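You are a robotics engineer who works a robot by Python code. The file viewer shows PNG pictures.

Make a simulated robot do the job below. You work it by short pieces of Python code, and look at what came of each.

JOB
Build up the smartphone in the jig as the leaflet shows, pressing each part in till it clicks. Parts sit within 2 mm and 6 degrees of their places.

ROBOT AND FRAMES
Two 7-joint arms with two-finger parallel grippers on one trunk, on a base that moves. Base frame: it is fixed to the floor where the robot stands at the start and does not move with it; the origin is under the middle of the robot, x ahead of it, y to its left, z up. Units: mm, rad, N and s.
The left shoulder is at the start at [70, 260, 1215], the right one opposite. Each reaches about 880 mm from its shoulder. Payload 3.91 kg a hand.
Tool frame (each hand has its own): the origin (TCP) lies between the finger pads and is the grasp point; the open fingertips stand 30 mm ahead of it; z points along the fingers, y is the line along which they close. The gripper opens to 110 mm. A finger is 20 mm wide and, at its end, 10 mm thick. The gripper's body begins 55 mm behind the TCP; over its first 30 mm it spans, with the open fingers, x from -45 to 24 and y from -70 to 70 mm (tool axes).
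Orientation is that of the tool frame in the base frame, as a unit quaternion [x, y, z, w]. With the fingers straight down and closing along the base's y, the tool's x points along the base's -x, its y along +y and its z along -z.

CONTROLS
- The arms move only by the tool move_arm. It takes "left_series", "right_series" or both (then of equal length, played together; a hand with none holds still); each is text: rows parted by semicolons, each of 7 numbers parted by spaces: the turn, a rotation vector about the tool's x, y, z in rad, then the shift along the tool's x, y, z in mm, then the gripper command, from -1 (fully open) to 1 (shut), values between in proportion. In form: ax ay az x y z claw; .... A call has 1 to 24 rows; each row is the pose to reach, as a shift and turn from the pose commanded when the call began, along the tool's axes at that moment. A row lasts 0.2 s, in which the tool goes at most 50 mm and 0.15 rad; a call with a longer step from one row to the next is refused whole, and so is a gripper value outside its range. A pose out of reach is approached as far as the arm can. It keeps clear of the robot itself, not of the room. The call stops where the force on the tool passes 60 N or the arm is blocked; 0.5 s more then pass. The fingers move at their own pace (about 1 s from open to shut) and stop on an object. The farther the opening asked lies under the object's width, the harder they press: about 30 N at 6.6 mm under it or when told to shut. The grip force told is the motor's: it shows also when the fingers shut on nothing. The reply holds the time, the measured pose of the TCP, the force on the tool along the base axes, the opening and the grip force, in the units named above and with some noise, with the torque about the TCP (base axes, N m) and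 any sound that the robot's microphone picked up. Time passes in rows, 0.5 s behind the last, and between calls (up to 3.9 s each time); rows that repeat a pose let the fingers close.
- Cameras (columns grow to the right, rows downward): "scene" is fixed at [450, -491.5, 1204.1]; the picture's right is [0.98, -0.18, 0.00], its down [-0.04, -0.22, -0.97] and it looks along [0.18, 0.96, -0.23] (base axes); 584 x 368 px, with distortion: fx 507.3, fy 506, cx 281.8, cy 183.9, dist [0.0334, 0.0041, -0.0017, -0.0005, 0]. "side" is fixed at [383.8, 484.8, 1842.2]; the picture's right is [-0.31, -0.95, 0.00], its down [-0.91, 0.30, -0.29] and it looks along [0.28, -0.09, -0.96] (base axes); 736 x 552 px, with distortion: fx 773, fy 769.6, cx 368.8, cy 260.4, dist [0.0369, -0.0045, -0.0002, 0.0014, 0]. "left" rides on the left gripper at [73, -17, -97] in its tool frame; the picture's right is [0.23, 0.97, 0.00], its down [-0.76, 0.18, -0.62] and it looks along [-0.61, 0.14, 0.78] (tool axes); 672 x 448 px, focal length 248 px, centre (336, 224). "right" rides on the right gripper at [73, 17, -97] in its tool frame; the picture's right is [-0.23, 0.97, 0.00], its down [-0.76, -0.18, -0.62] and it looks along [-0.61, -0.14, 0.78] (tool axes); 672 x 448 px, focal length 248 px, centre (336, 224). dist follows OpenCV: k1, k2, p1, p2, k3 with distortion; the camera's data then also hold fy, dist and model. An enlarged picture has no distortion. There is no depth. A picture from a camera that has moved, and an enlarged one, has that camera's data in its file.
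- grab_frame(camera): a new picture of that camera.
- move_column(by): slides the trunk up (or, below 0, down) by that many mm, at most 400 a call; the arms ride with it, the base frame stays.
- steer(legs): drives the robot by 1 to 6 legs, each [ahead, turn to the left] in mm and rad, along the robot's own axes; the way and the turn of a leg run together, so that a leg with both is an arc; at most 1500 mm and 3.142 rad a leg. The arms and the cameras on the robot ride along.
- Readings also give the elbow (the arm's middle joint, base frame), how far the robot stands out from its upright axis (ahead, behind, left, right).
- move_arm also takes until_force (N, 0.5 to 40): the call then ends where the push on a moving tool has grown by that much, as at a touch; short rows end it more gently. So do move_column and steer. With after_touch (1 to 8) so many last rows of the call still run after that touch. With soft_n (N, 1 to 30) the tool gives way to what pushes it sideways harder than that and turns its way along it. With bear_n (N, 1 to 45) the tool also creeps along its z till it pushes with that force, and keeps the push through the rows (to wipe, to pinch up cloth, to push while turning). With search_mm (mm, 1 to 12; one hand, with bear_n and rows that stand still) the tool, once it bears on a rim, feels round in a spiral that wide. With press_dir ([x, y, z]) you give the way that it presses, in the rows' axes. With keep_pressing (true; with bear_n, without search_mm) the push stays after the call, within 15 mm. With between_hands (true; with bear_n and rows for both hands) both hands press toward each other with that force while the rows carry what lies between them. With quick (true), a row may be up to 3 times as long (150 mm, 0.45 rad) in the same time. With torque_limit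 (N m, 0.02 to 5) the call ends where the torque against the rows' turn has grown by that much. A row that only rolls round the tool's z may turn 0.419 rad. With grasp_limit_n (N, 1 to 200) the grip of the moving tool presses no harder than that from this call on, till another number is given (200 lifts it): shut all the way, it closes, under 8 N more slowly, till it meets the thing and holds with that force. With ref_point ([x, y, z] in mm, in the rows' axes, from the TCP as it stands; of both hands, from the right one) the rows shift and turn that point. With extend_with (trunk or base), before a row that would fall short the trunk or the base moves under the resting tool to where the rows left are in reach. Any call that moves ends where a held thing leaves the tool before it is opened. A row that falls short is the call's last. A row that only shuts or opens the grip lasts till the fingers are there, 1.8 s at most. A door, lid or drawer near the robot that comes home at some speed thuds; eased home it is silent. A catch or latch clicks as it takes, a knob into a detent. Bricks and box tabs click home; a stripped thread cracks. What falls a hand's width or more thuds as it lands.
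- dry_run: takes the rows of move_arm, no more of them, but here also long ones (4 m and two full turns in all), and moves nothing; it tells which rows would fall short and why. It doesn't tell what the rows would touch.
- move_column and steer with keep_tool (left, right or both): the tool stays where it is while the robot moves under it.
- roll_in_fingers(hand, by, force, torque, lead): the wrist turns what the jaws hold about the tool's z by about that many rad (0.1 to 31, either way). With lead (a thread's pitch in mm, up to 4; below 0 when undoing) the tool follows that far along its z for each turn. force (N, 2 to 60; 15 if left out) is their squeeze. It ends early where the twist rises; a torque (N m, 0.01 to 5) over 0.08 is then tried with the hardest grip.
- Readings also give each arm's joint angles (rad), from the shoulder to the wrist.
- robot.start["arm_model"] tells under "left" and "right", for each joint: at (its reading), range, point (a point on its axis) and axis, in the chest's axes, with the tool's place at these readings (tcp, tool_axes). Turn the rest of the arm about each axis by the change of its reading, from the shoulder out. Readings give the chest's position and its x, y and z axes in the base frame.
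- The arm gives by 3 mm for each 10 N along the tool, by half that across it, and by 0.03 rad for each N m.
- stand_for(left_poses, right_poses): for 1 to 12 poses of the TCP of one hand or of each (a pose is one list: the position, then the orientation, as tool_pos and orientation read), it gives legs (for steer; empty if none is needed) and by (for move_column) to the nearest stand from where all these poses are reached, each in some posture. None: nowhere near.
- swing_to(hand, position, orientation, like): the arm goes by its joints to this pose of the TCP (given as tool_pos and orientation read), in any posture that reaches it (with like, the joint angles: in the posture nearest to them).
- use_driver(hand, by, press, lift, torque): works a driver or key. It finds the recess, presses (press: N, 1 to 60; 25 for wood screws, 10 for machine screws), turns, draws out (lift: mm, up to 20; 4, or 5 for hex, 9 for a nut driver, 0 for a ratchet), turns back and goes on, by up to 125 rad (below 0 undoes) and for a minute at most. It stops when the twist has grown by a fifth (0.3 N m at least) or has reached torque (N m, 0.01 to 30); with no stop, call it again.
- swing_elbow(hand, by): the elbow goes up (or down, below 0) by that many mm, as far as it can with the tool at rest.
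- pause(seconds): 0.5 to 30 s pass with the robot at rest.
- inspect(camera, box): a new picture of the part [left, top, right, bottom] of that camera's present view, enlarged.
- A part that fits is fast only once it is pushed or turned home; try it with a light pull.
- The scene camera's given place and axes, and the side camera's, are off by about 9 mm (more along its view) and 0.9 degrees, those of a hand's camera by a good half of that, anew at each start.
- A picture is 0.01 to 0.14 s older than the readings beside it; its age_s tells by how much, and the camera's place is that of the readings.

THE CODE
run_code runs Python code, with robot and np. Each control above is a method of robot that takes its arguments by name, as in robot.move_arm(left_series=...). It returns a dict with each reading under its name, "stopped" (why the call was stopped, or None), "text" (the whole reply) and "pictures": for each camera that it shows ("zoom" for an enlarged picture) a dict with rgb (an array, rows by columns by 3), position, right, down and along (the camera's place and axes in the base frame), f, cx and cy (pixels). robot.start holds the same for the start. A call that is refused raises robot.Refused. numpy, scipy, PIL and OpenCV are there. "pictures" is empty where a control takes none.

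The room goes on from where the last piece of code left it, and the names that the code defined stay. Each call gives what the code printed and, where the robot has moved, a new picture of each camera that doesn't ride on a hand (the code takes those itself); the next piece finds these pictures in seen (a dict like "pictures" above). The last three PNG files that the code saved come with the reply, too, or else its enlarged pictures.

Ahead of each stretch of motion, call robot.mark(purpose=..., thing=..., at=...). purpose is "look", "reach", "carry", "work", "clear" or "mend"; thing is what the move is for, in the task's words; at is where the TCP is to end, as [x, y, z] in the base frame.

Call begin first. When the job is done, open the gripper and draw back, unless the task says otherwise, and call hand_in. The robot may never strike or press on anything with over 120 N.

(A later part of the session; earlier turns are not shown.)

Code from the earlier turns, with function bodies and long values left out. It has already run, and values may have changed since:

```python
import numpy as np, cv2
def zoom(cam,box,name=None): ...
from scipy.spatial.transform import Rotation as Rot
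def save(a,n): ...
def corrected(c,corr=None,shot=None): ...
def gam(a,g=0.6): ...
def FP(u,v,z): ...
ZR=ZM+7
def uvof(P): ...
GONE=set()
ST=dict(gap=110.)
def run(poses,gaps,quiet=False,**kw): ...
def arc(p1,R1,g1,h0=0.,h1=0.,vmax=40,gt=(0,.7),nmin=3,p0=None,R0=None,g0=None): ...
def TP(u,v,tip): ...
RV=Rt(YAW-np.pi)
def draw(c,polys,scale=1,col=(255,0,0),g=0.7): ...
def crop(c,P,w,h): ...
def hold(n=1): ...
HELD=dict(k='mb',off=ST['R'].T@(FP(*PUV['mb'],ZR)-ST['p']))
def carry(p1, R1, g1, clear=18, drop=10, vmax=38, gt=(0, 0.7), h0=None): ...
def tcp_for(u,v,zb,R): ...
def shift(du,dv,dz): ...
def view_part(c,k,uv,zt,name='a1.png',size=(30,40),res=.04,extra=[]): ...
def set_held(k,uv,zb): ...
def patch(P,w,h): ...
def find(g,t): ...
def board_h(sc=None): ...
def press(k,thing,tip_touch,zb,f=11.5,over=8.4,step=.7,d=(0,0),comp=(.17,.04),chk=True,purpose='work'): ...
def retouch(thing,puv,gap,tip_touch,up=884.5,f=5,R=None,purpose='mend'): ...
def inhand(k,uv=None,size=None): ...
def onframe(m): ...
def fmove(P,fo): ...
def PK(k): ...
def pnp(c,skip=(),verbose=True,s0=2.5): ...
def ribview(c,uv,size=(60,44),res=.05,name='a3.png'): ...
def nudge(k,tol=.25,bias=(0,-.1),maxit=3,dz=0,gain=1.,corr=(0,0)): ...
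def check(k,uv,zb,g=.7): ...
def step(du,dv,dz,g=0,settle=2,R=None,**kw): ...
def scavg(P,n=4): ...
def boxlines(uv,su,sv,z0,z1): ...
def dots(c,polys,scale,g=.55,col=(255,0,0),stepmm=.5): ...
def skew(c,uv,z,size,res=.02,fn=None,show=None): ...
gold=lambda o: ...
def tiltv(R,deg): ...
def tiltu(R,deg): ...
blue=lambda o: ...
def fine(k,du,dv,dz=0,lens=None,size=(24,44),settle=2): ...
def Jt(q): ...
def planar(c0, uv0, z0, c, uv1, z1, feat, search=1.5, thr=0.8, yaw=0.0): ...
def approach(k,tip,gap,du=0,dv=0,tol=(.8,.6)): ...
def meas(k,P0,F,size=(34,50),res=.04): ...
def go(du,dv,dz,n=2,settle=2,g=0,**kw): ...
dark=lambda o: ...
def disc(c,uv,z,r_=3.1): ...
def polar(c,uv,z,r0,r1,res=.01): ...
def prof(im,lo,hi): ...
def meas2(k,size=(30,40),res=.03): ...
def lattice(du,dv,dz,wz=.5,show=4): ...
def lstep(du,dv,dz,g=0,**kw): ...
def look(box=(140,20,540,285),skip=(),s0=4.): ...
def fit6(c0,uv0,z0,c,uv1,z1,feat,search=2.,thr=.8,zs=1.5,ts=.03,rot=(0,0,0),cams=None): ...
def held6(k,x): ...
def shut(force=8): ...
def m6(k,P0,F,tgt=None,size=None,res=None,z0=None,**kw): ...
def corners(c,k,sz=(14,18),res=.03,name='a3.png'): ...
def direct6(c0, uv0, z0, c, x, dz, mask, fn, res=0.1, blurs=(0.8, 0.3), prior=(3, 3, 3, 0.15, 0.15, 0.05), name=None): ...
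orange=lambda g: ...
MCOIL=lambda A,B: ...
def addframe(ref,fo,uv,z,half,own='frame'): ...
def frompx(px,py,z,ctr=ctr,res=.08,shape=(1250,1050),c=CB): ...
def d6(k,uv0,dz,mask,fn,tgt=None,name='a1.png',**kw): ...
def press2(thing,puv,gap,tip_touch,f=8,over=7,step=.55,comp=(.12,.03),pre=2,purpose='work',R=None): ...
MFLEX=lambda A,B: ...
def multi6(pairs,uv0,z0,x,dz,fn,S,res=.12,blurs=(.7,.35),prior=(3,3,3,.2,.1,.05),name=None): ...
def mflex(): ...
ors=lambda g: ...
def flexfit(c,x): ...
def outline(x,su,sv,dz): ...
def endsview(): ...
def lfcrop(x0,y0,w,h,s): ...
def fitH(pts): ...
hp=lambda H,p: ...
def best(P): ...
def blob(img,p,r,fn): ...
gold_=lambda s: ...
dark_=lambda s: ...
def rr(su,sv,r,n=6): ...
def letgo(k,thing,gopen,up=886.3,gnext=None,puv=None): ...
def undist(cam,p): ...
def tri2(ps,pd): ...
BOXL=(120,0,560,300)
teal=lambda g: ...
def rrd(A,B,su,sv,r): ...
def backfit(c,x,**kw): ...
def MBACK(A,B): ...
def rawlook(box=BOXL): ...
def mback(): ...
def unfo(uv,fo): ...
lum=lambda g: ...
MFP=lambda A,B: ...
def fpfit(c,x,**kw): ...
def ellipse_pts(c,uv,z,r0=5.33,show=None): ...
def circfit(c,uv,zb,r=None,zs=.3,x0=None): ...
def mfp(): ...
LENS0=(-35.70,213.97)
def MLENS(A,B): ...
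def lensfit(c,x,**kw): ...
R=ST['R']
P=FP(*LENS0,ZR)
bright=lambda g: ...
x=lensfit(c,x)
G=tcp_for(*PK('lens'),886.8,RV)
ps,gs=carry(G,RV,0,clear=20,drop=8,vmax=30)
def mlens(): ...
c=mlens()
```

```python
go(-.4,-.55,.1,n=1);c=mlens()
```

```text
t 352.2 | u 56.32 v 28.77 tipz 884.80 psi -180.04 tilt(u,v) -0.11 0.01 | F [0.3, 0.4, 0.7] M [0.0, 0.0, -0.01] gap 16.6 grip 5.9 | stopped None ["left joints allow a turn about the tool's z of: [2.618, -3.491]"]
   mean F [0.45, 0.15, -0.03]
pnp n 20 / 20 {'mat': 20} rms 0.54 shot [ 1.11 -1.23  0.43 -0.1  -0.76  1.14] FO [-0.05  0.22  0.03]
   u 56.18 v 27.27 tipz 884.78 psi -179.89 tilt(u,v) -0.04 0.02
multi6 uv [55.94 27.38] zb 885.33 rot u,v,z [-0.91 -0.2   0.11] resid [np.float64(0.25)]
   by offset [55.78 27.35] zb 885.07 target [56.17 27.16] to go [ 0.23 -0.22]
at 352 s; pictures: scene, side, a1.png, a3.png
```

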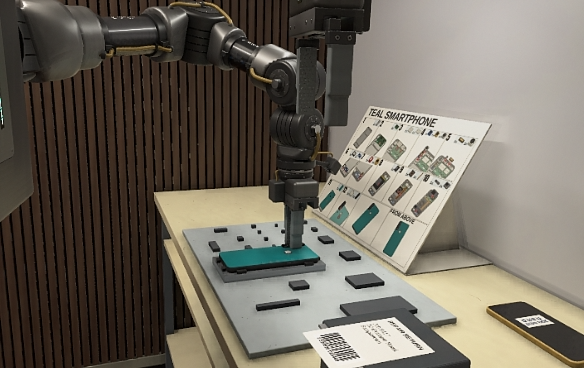

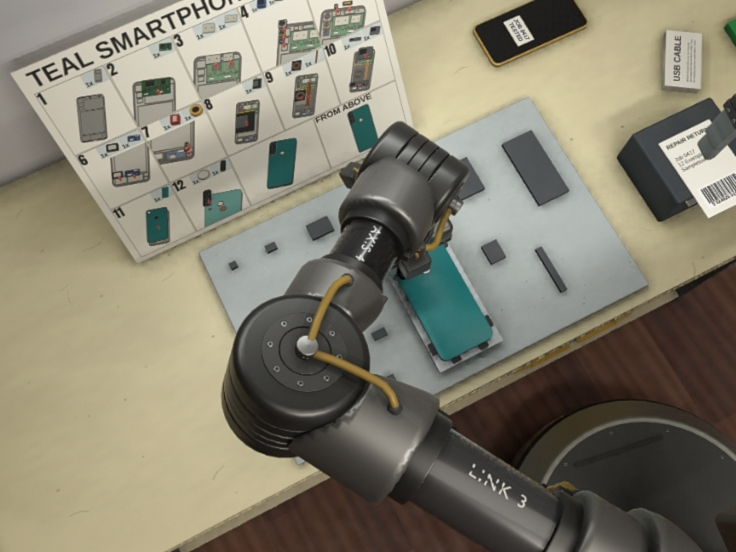

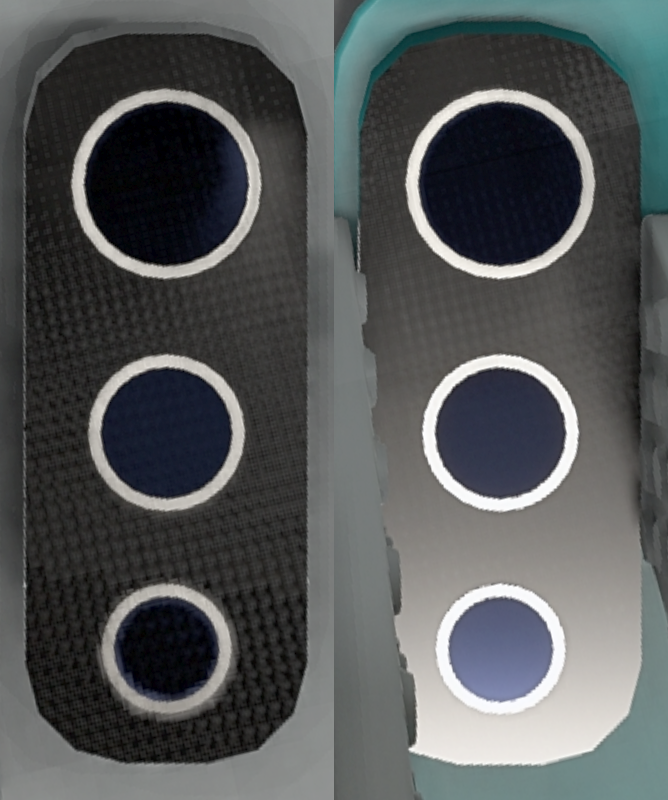

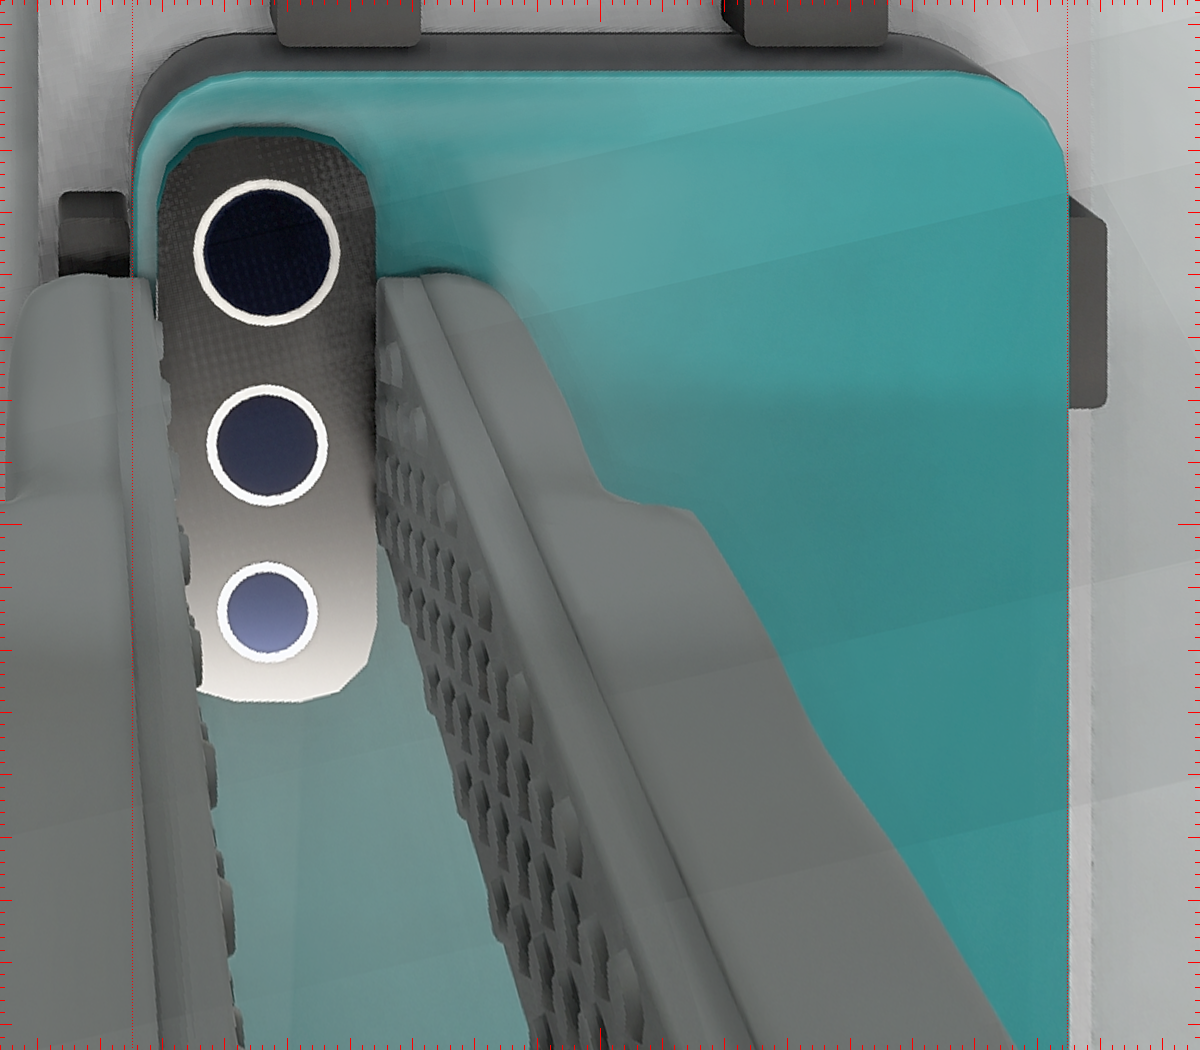

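```python
c=letgo('lens','lens cover (step 12)',22,up=889.6)
x=lensfit(c,np.r_[FP(*PK('lens'),884.3),0,0,0]);print(PK('lens'))
P=FP(*PK('lens'),884);save(draw(crop(scavg(P),P,260,120),[],5),'a2.png')
```

```text
t 354.7 | u 55.22 v 28.24 tipz 889.10 psi -180.38 tilt(u,v) -0.24 -0.10 | F [0.0, 0.5, 0.8] M [0.01, -0.02, 0.0] gap 23.5 grip 0.1 | stopped None ["left joints allow a turn about the tool's z of: [2.618, -3.491]"]
pnp n 17 / 17 {'mat': 17} rms 0.51 shot [ 1.42  0.29 -0.97  0.23 -0.04  1.79] FO [-0.05  0.22  0.03]
   u 55.99 v 27.17 tipz 889.92 psi -180.37 tilt(u,v) -0.09 -0.06
multi6 uv [56.17 27.32] zb 884.92 rot u,v,z [ 0.05 -0.18  0.21] resid [np.float64(0.21)]
[56.17 27.16]
at 355 s; pictures: scene, side, a1.png, a2.png
```

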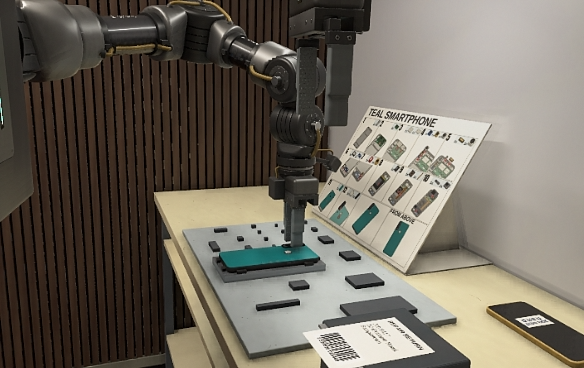

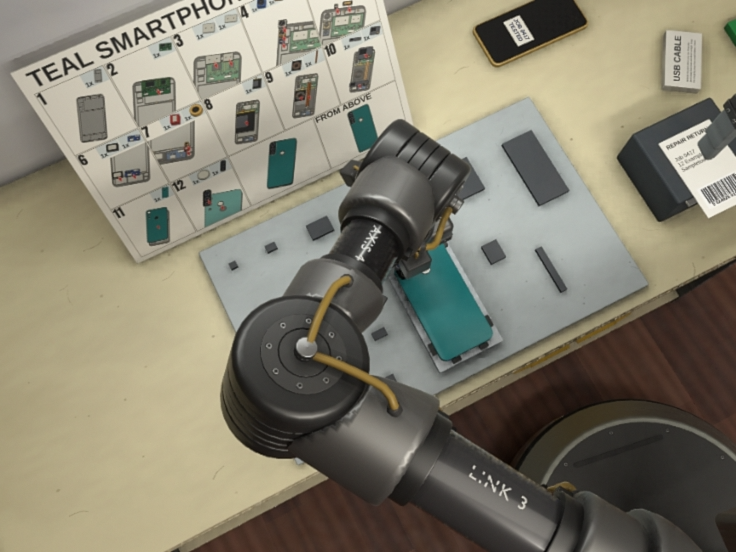

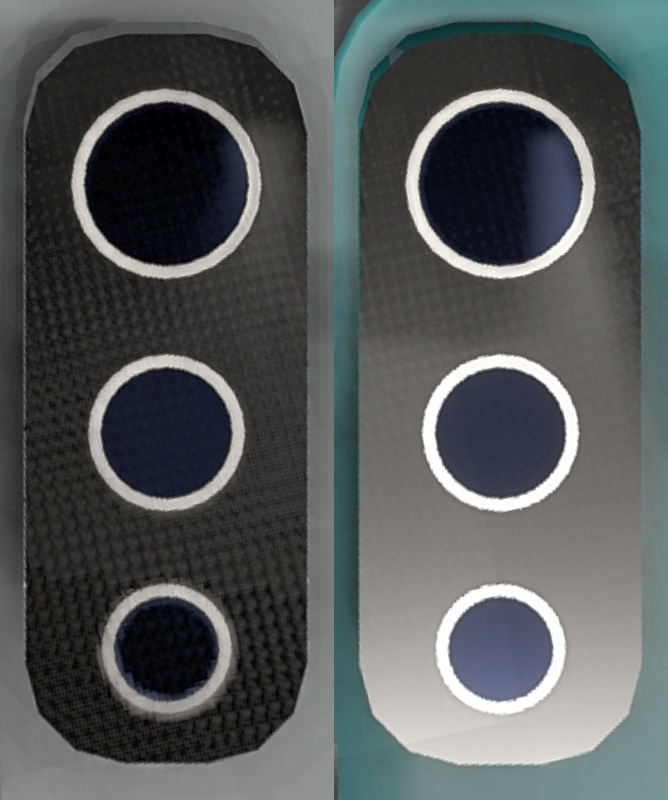

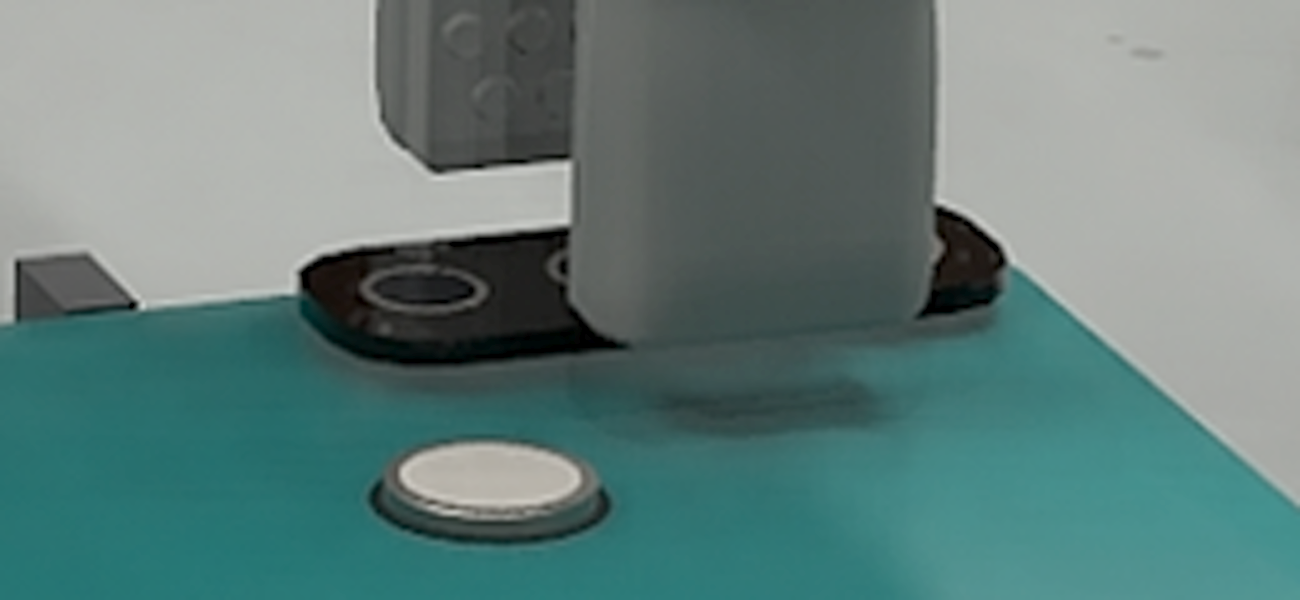

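```python
c=press2('lens cover (step 12)',(56.0,27.1),0,887.4,f=7.5,over=7.5)
ims=[draw(crop(scavg(FP(u,-37,881),2),FP(u,-37,881),230,120),[],3) for u in(-65,65)]
save(np.hstack(ims),'a1.png')
P=FP(*PK('lens'),884);save(draw(crop(scavg(P),P,260,120),[],5),'a2.png')
```

```text
t 355.7 | u 55.87 v 27.83 tipz 889.60 psi -180.38 tilt(u,v) -0.24 -0.10 | F [-0.4, -1.0, 0.7] M [0.02, 0.02, 0.0] gap 0.1 grip 23.4 | stopped None ["left joints allow a turn about the tool's z of: [2.618, -3.491]"]
t 358.3 | u 55.73 v 28.26 tipz 884.40 psi -180.38 tilt(u,v) -0.24 -0.10 | F [0.6, -0.1, 1.3] M [0.01, 0.04, -0.01] gap 0.1 grip 23.8 | stopped stopped in row 10 (left hand): the force on the tool changed by as much as was asked; the commanded pose now lies on the row's line, as far along as the tool got ["left joints allow a turn about the tool's z of: [2.618, -3.491]", 'heard: snap', "stopped in row 10 (left hand): the force on the tool changed by as much as was asked; the commanded pose now lies on the row's line, as far along as the tool got"]
HEARD ['heard: snap'] 15 rows
pnp n 15 / 15 {'mat': 15} rms 0.50 shot [ 0.57  0.09 -0.6  -0.05  0.1   0.71] FO [-0.05  0.22  0.03]
   u 56.18 v 27.18 tipz 886.16 psi -180.37 tilt(u,v) -0.11 -0.05
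at 358 s; pictures: scene, side, a1.png, a2.png
```

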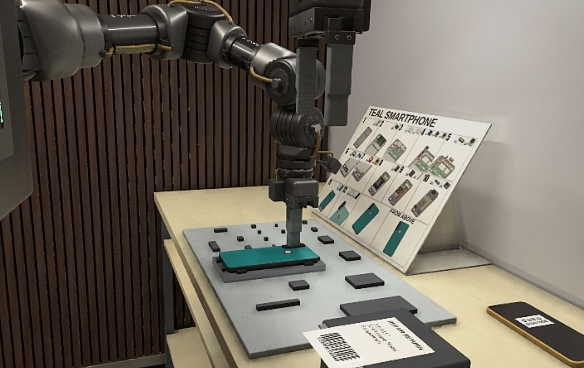

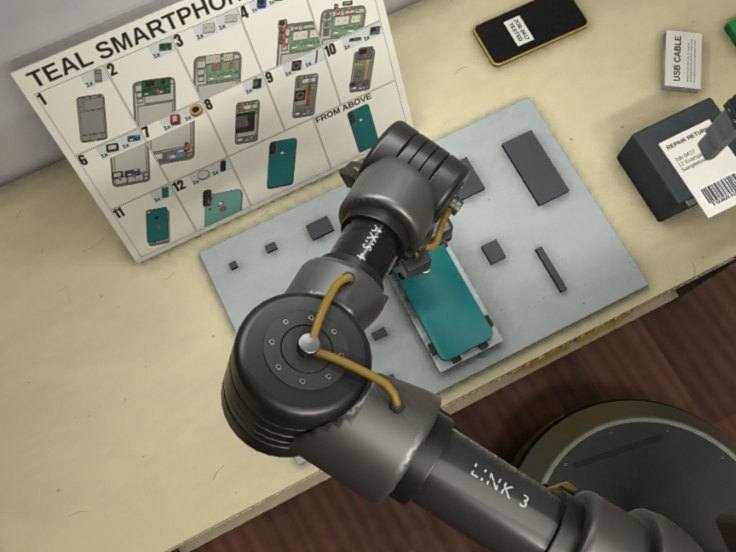

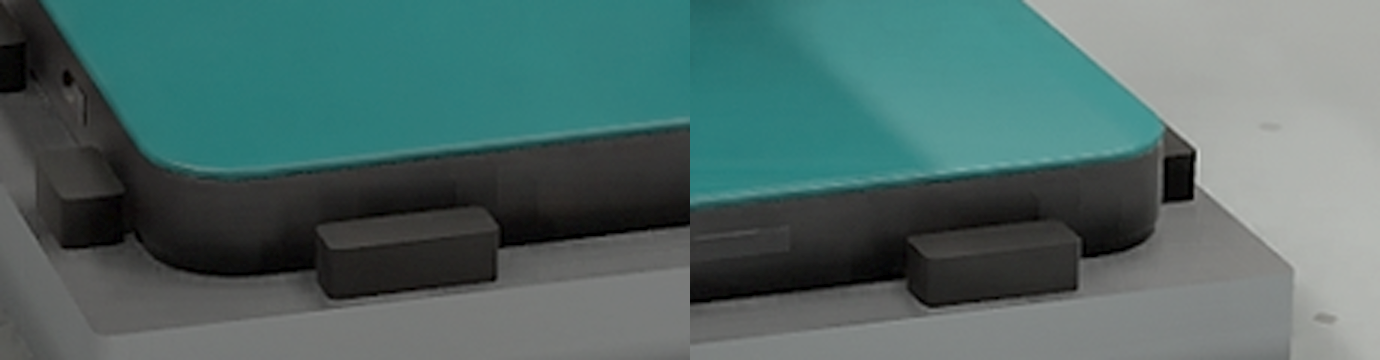

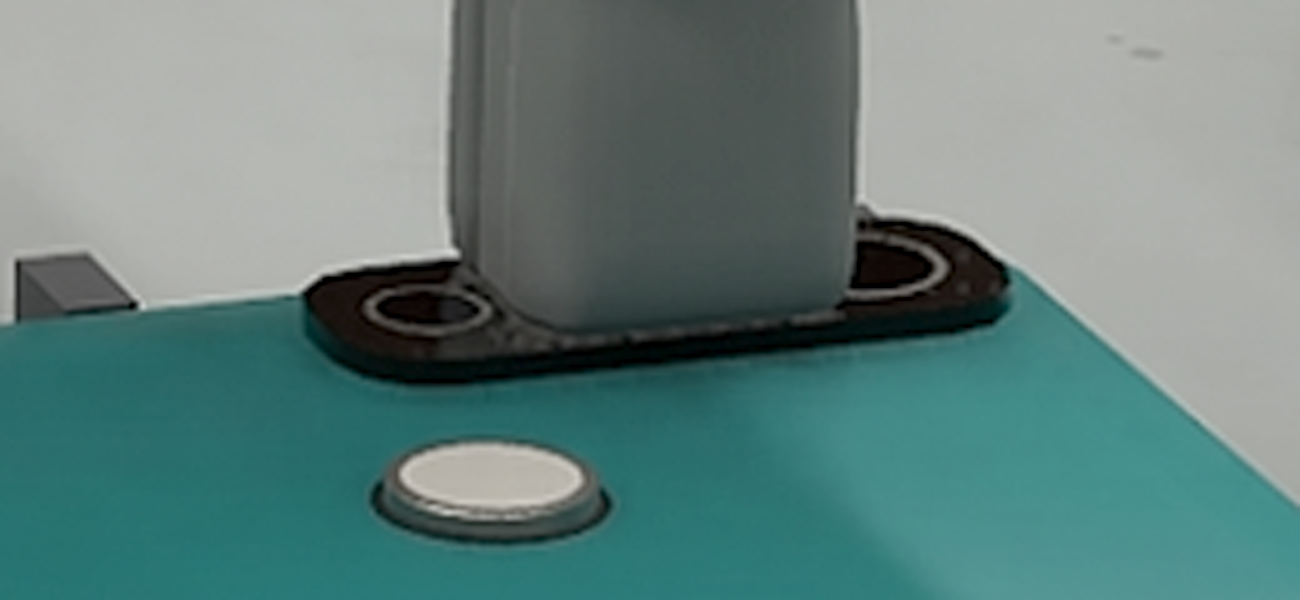

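```python
G=TP(0,140,1000)
robot.mark(purpose='clear',thing='smartphone',at=[float(x) for x in G])
ps,gs=arc(G,RV,110,60,0,vmax=36,gt=(.2,.8))
r=run(ps,gs,grasp_limit_n=200)
sid=corrected(dict(zoom('side',[330,200,560,385]),cam='side'));save(gam(cv2.resize(sid['rgb'],None,fx=1.4,fy=1.4,interpolation=cv2.INTER_CUBIC),.85),'a1.png')
s=scavg(FP(0,0,880));z=corrected(dict(zoom('scene',[205,218,335,300]),cam='scene'));save(gam(cv2.resize(z['rgb'],None,fx=2,fy=2,interpolation=cv2.INTER_CUBIC),.7),'a2.png')
c=look((0,0,672,330))
o=view_part(c,'back',PK('back'),884.4,None,(180,96),.14);save(o,'a3.png')
print([x for x in r['text'].split('\n') if 'heard' in x])
```

```text
t 360.3 | u -1.28 v 140.79 tipz 997.80 psi -180.04 tilt(u,v) 0.01 0.11 | F [-0.7, -0.2, 0.1] M [0.02, 0.04, 0.02] gap 109.6 grip 0.0 | stopped None ["left joints allow a turn about the tool's z of: [2.269, -3.491]"]
pnp n 49 / 50 {'mat': 47, 'jig': 2} rms 0.49 shot [ 1.28  0.32 -0.29 -0.87  0.6   1.54] FO [-0.05  0.22  0.03]
   u -0.18 v 139.35 tipz 999.17 psi -179.92 tilt(u,v) 0.21 0.01
[]
at 360 s; pictures: scene, side, a1.png, a2.png, a3.png
```

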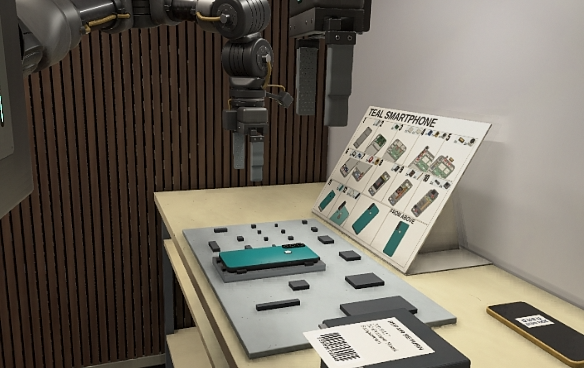

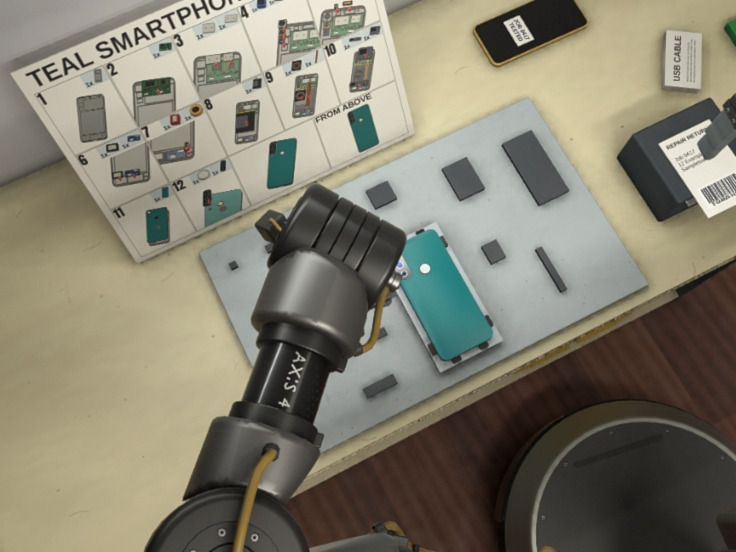

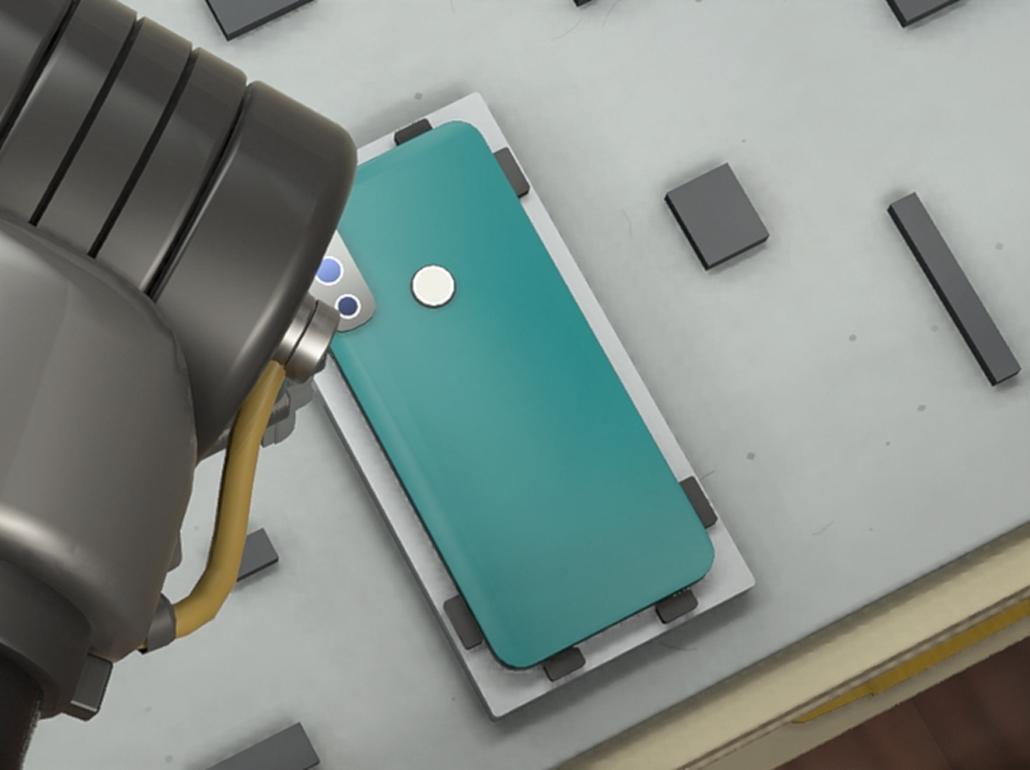

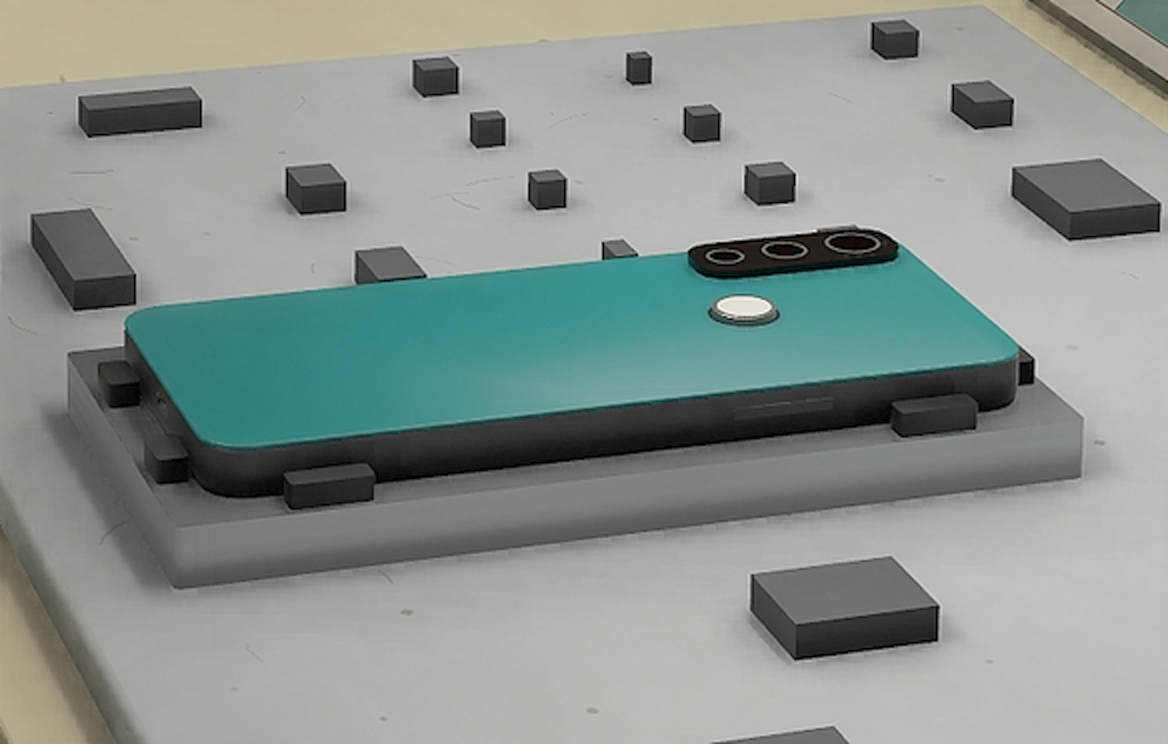

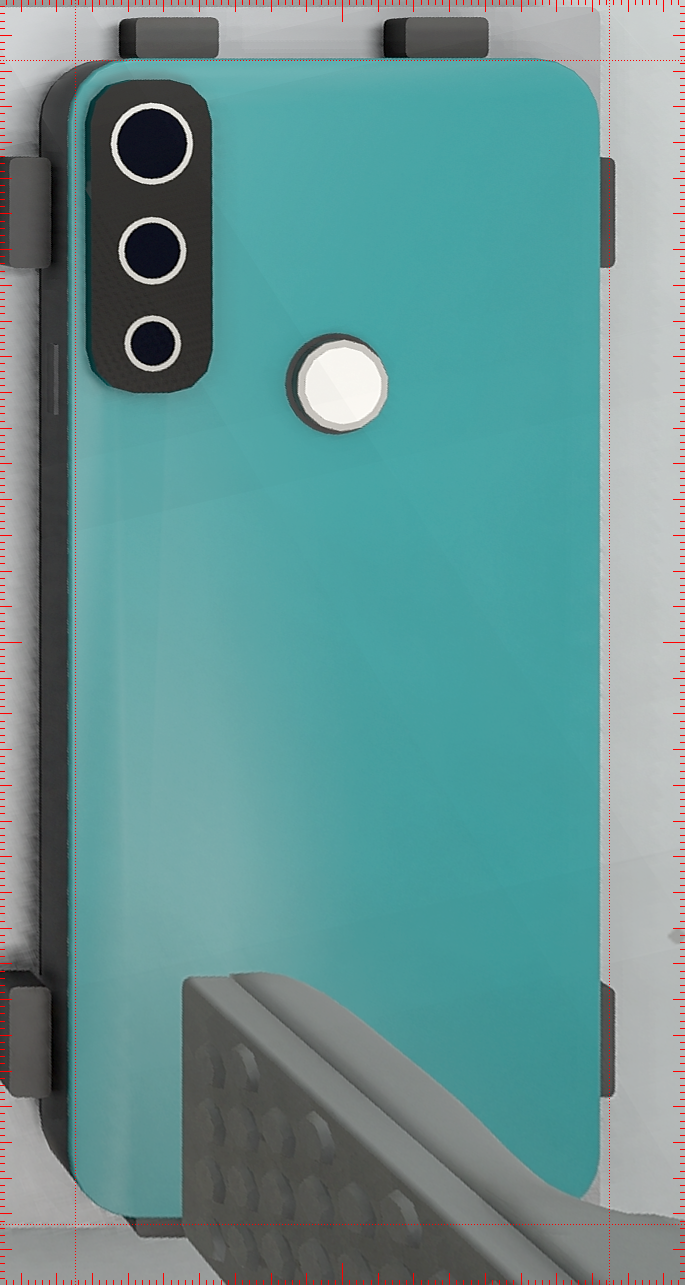

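Request:
hand_in()

```text
Handed in.
```

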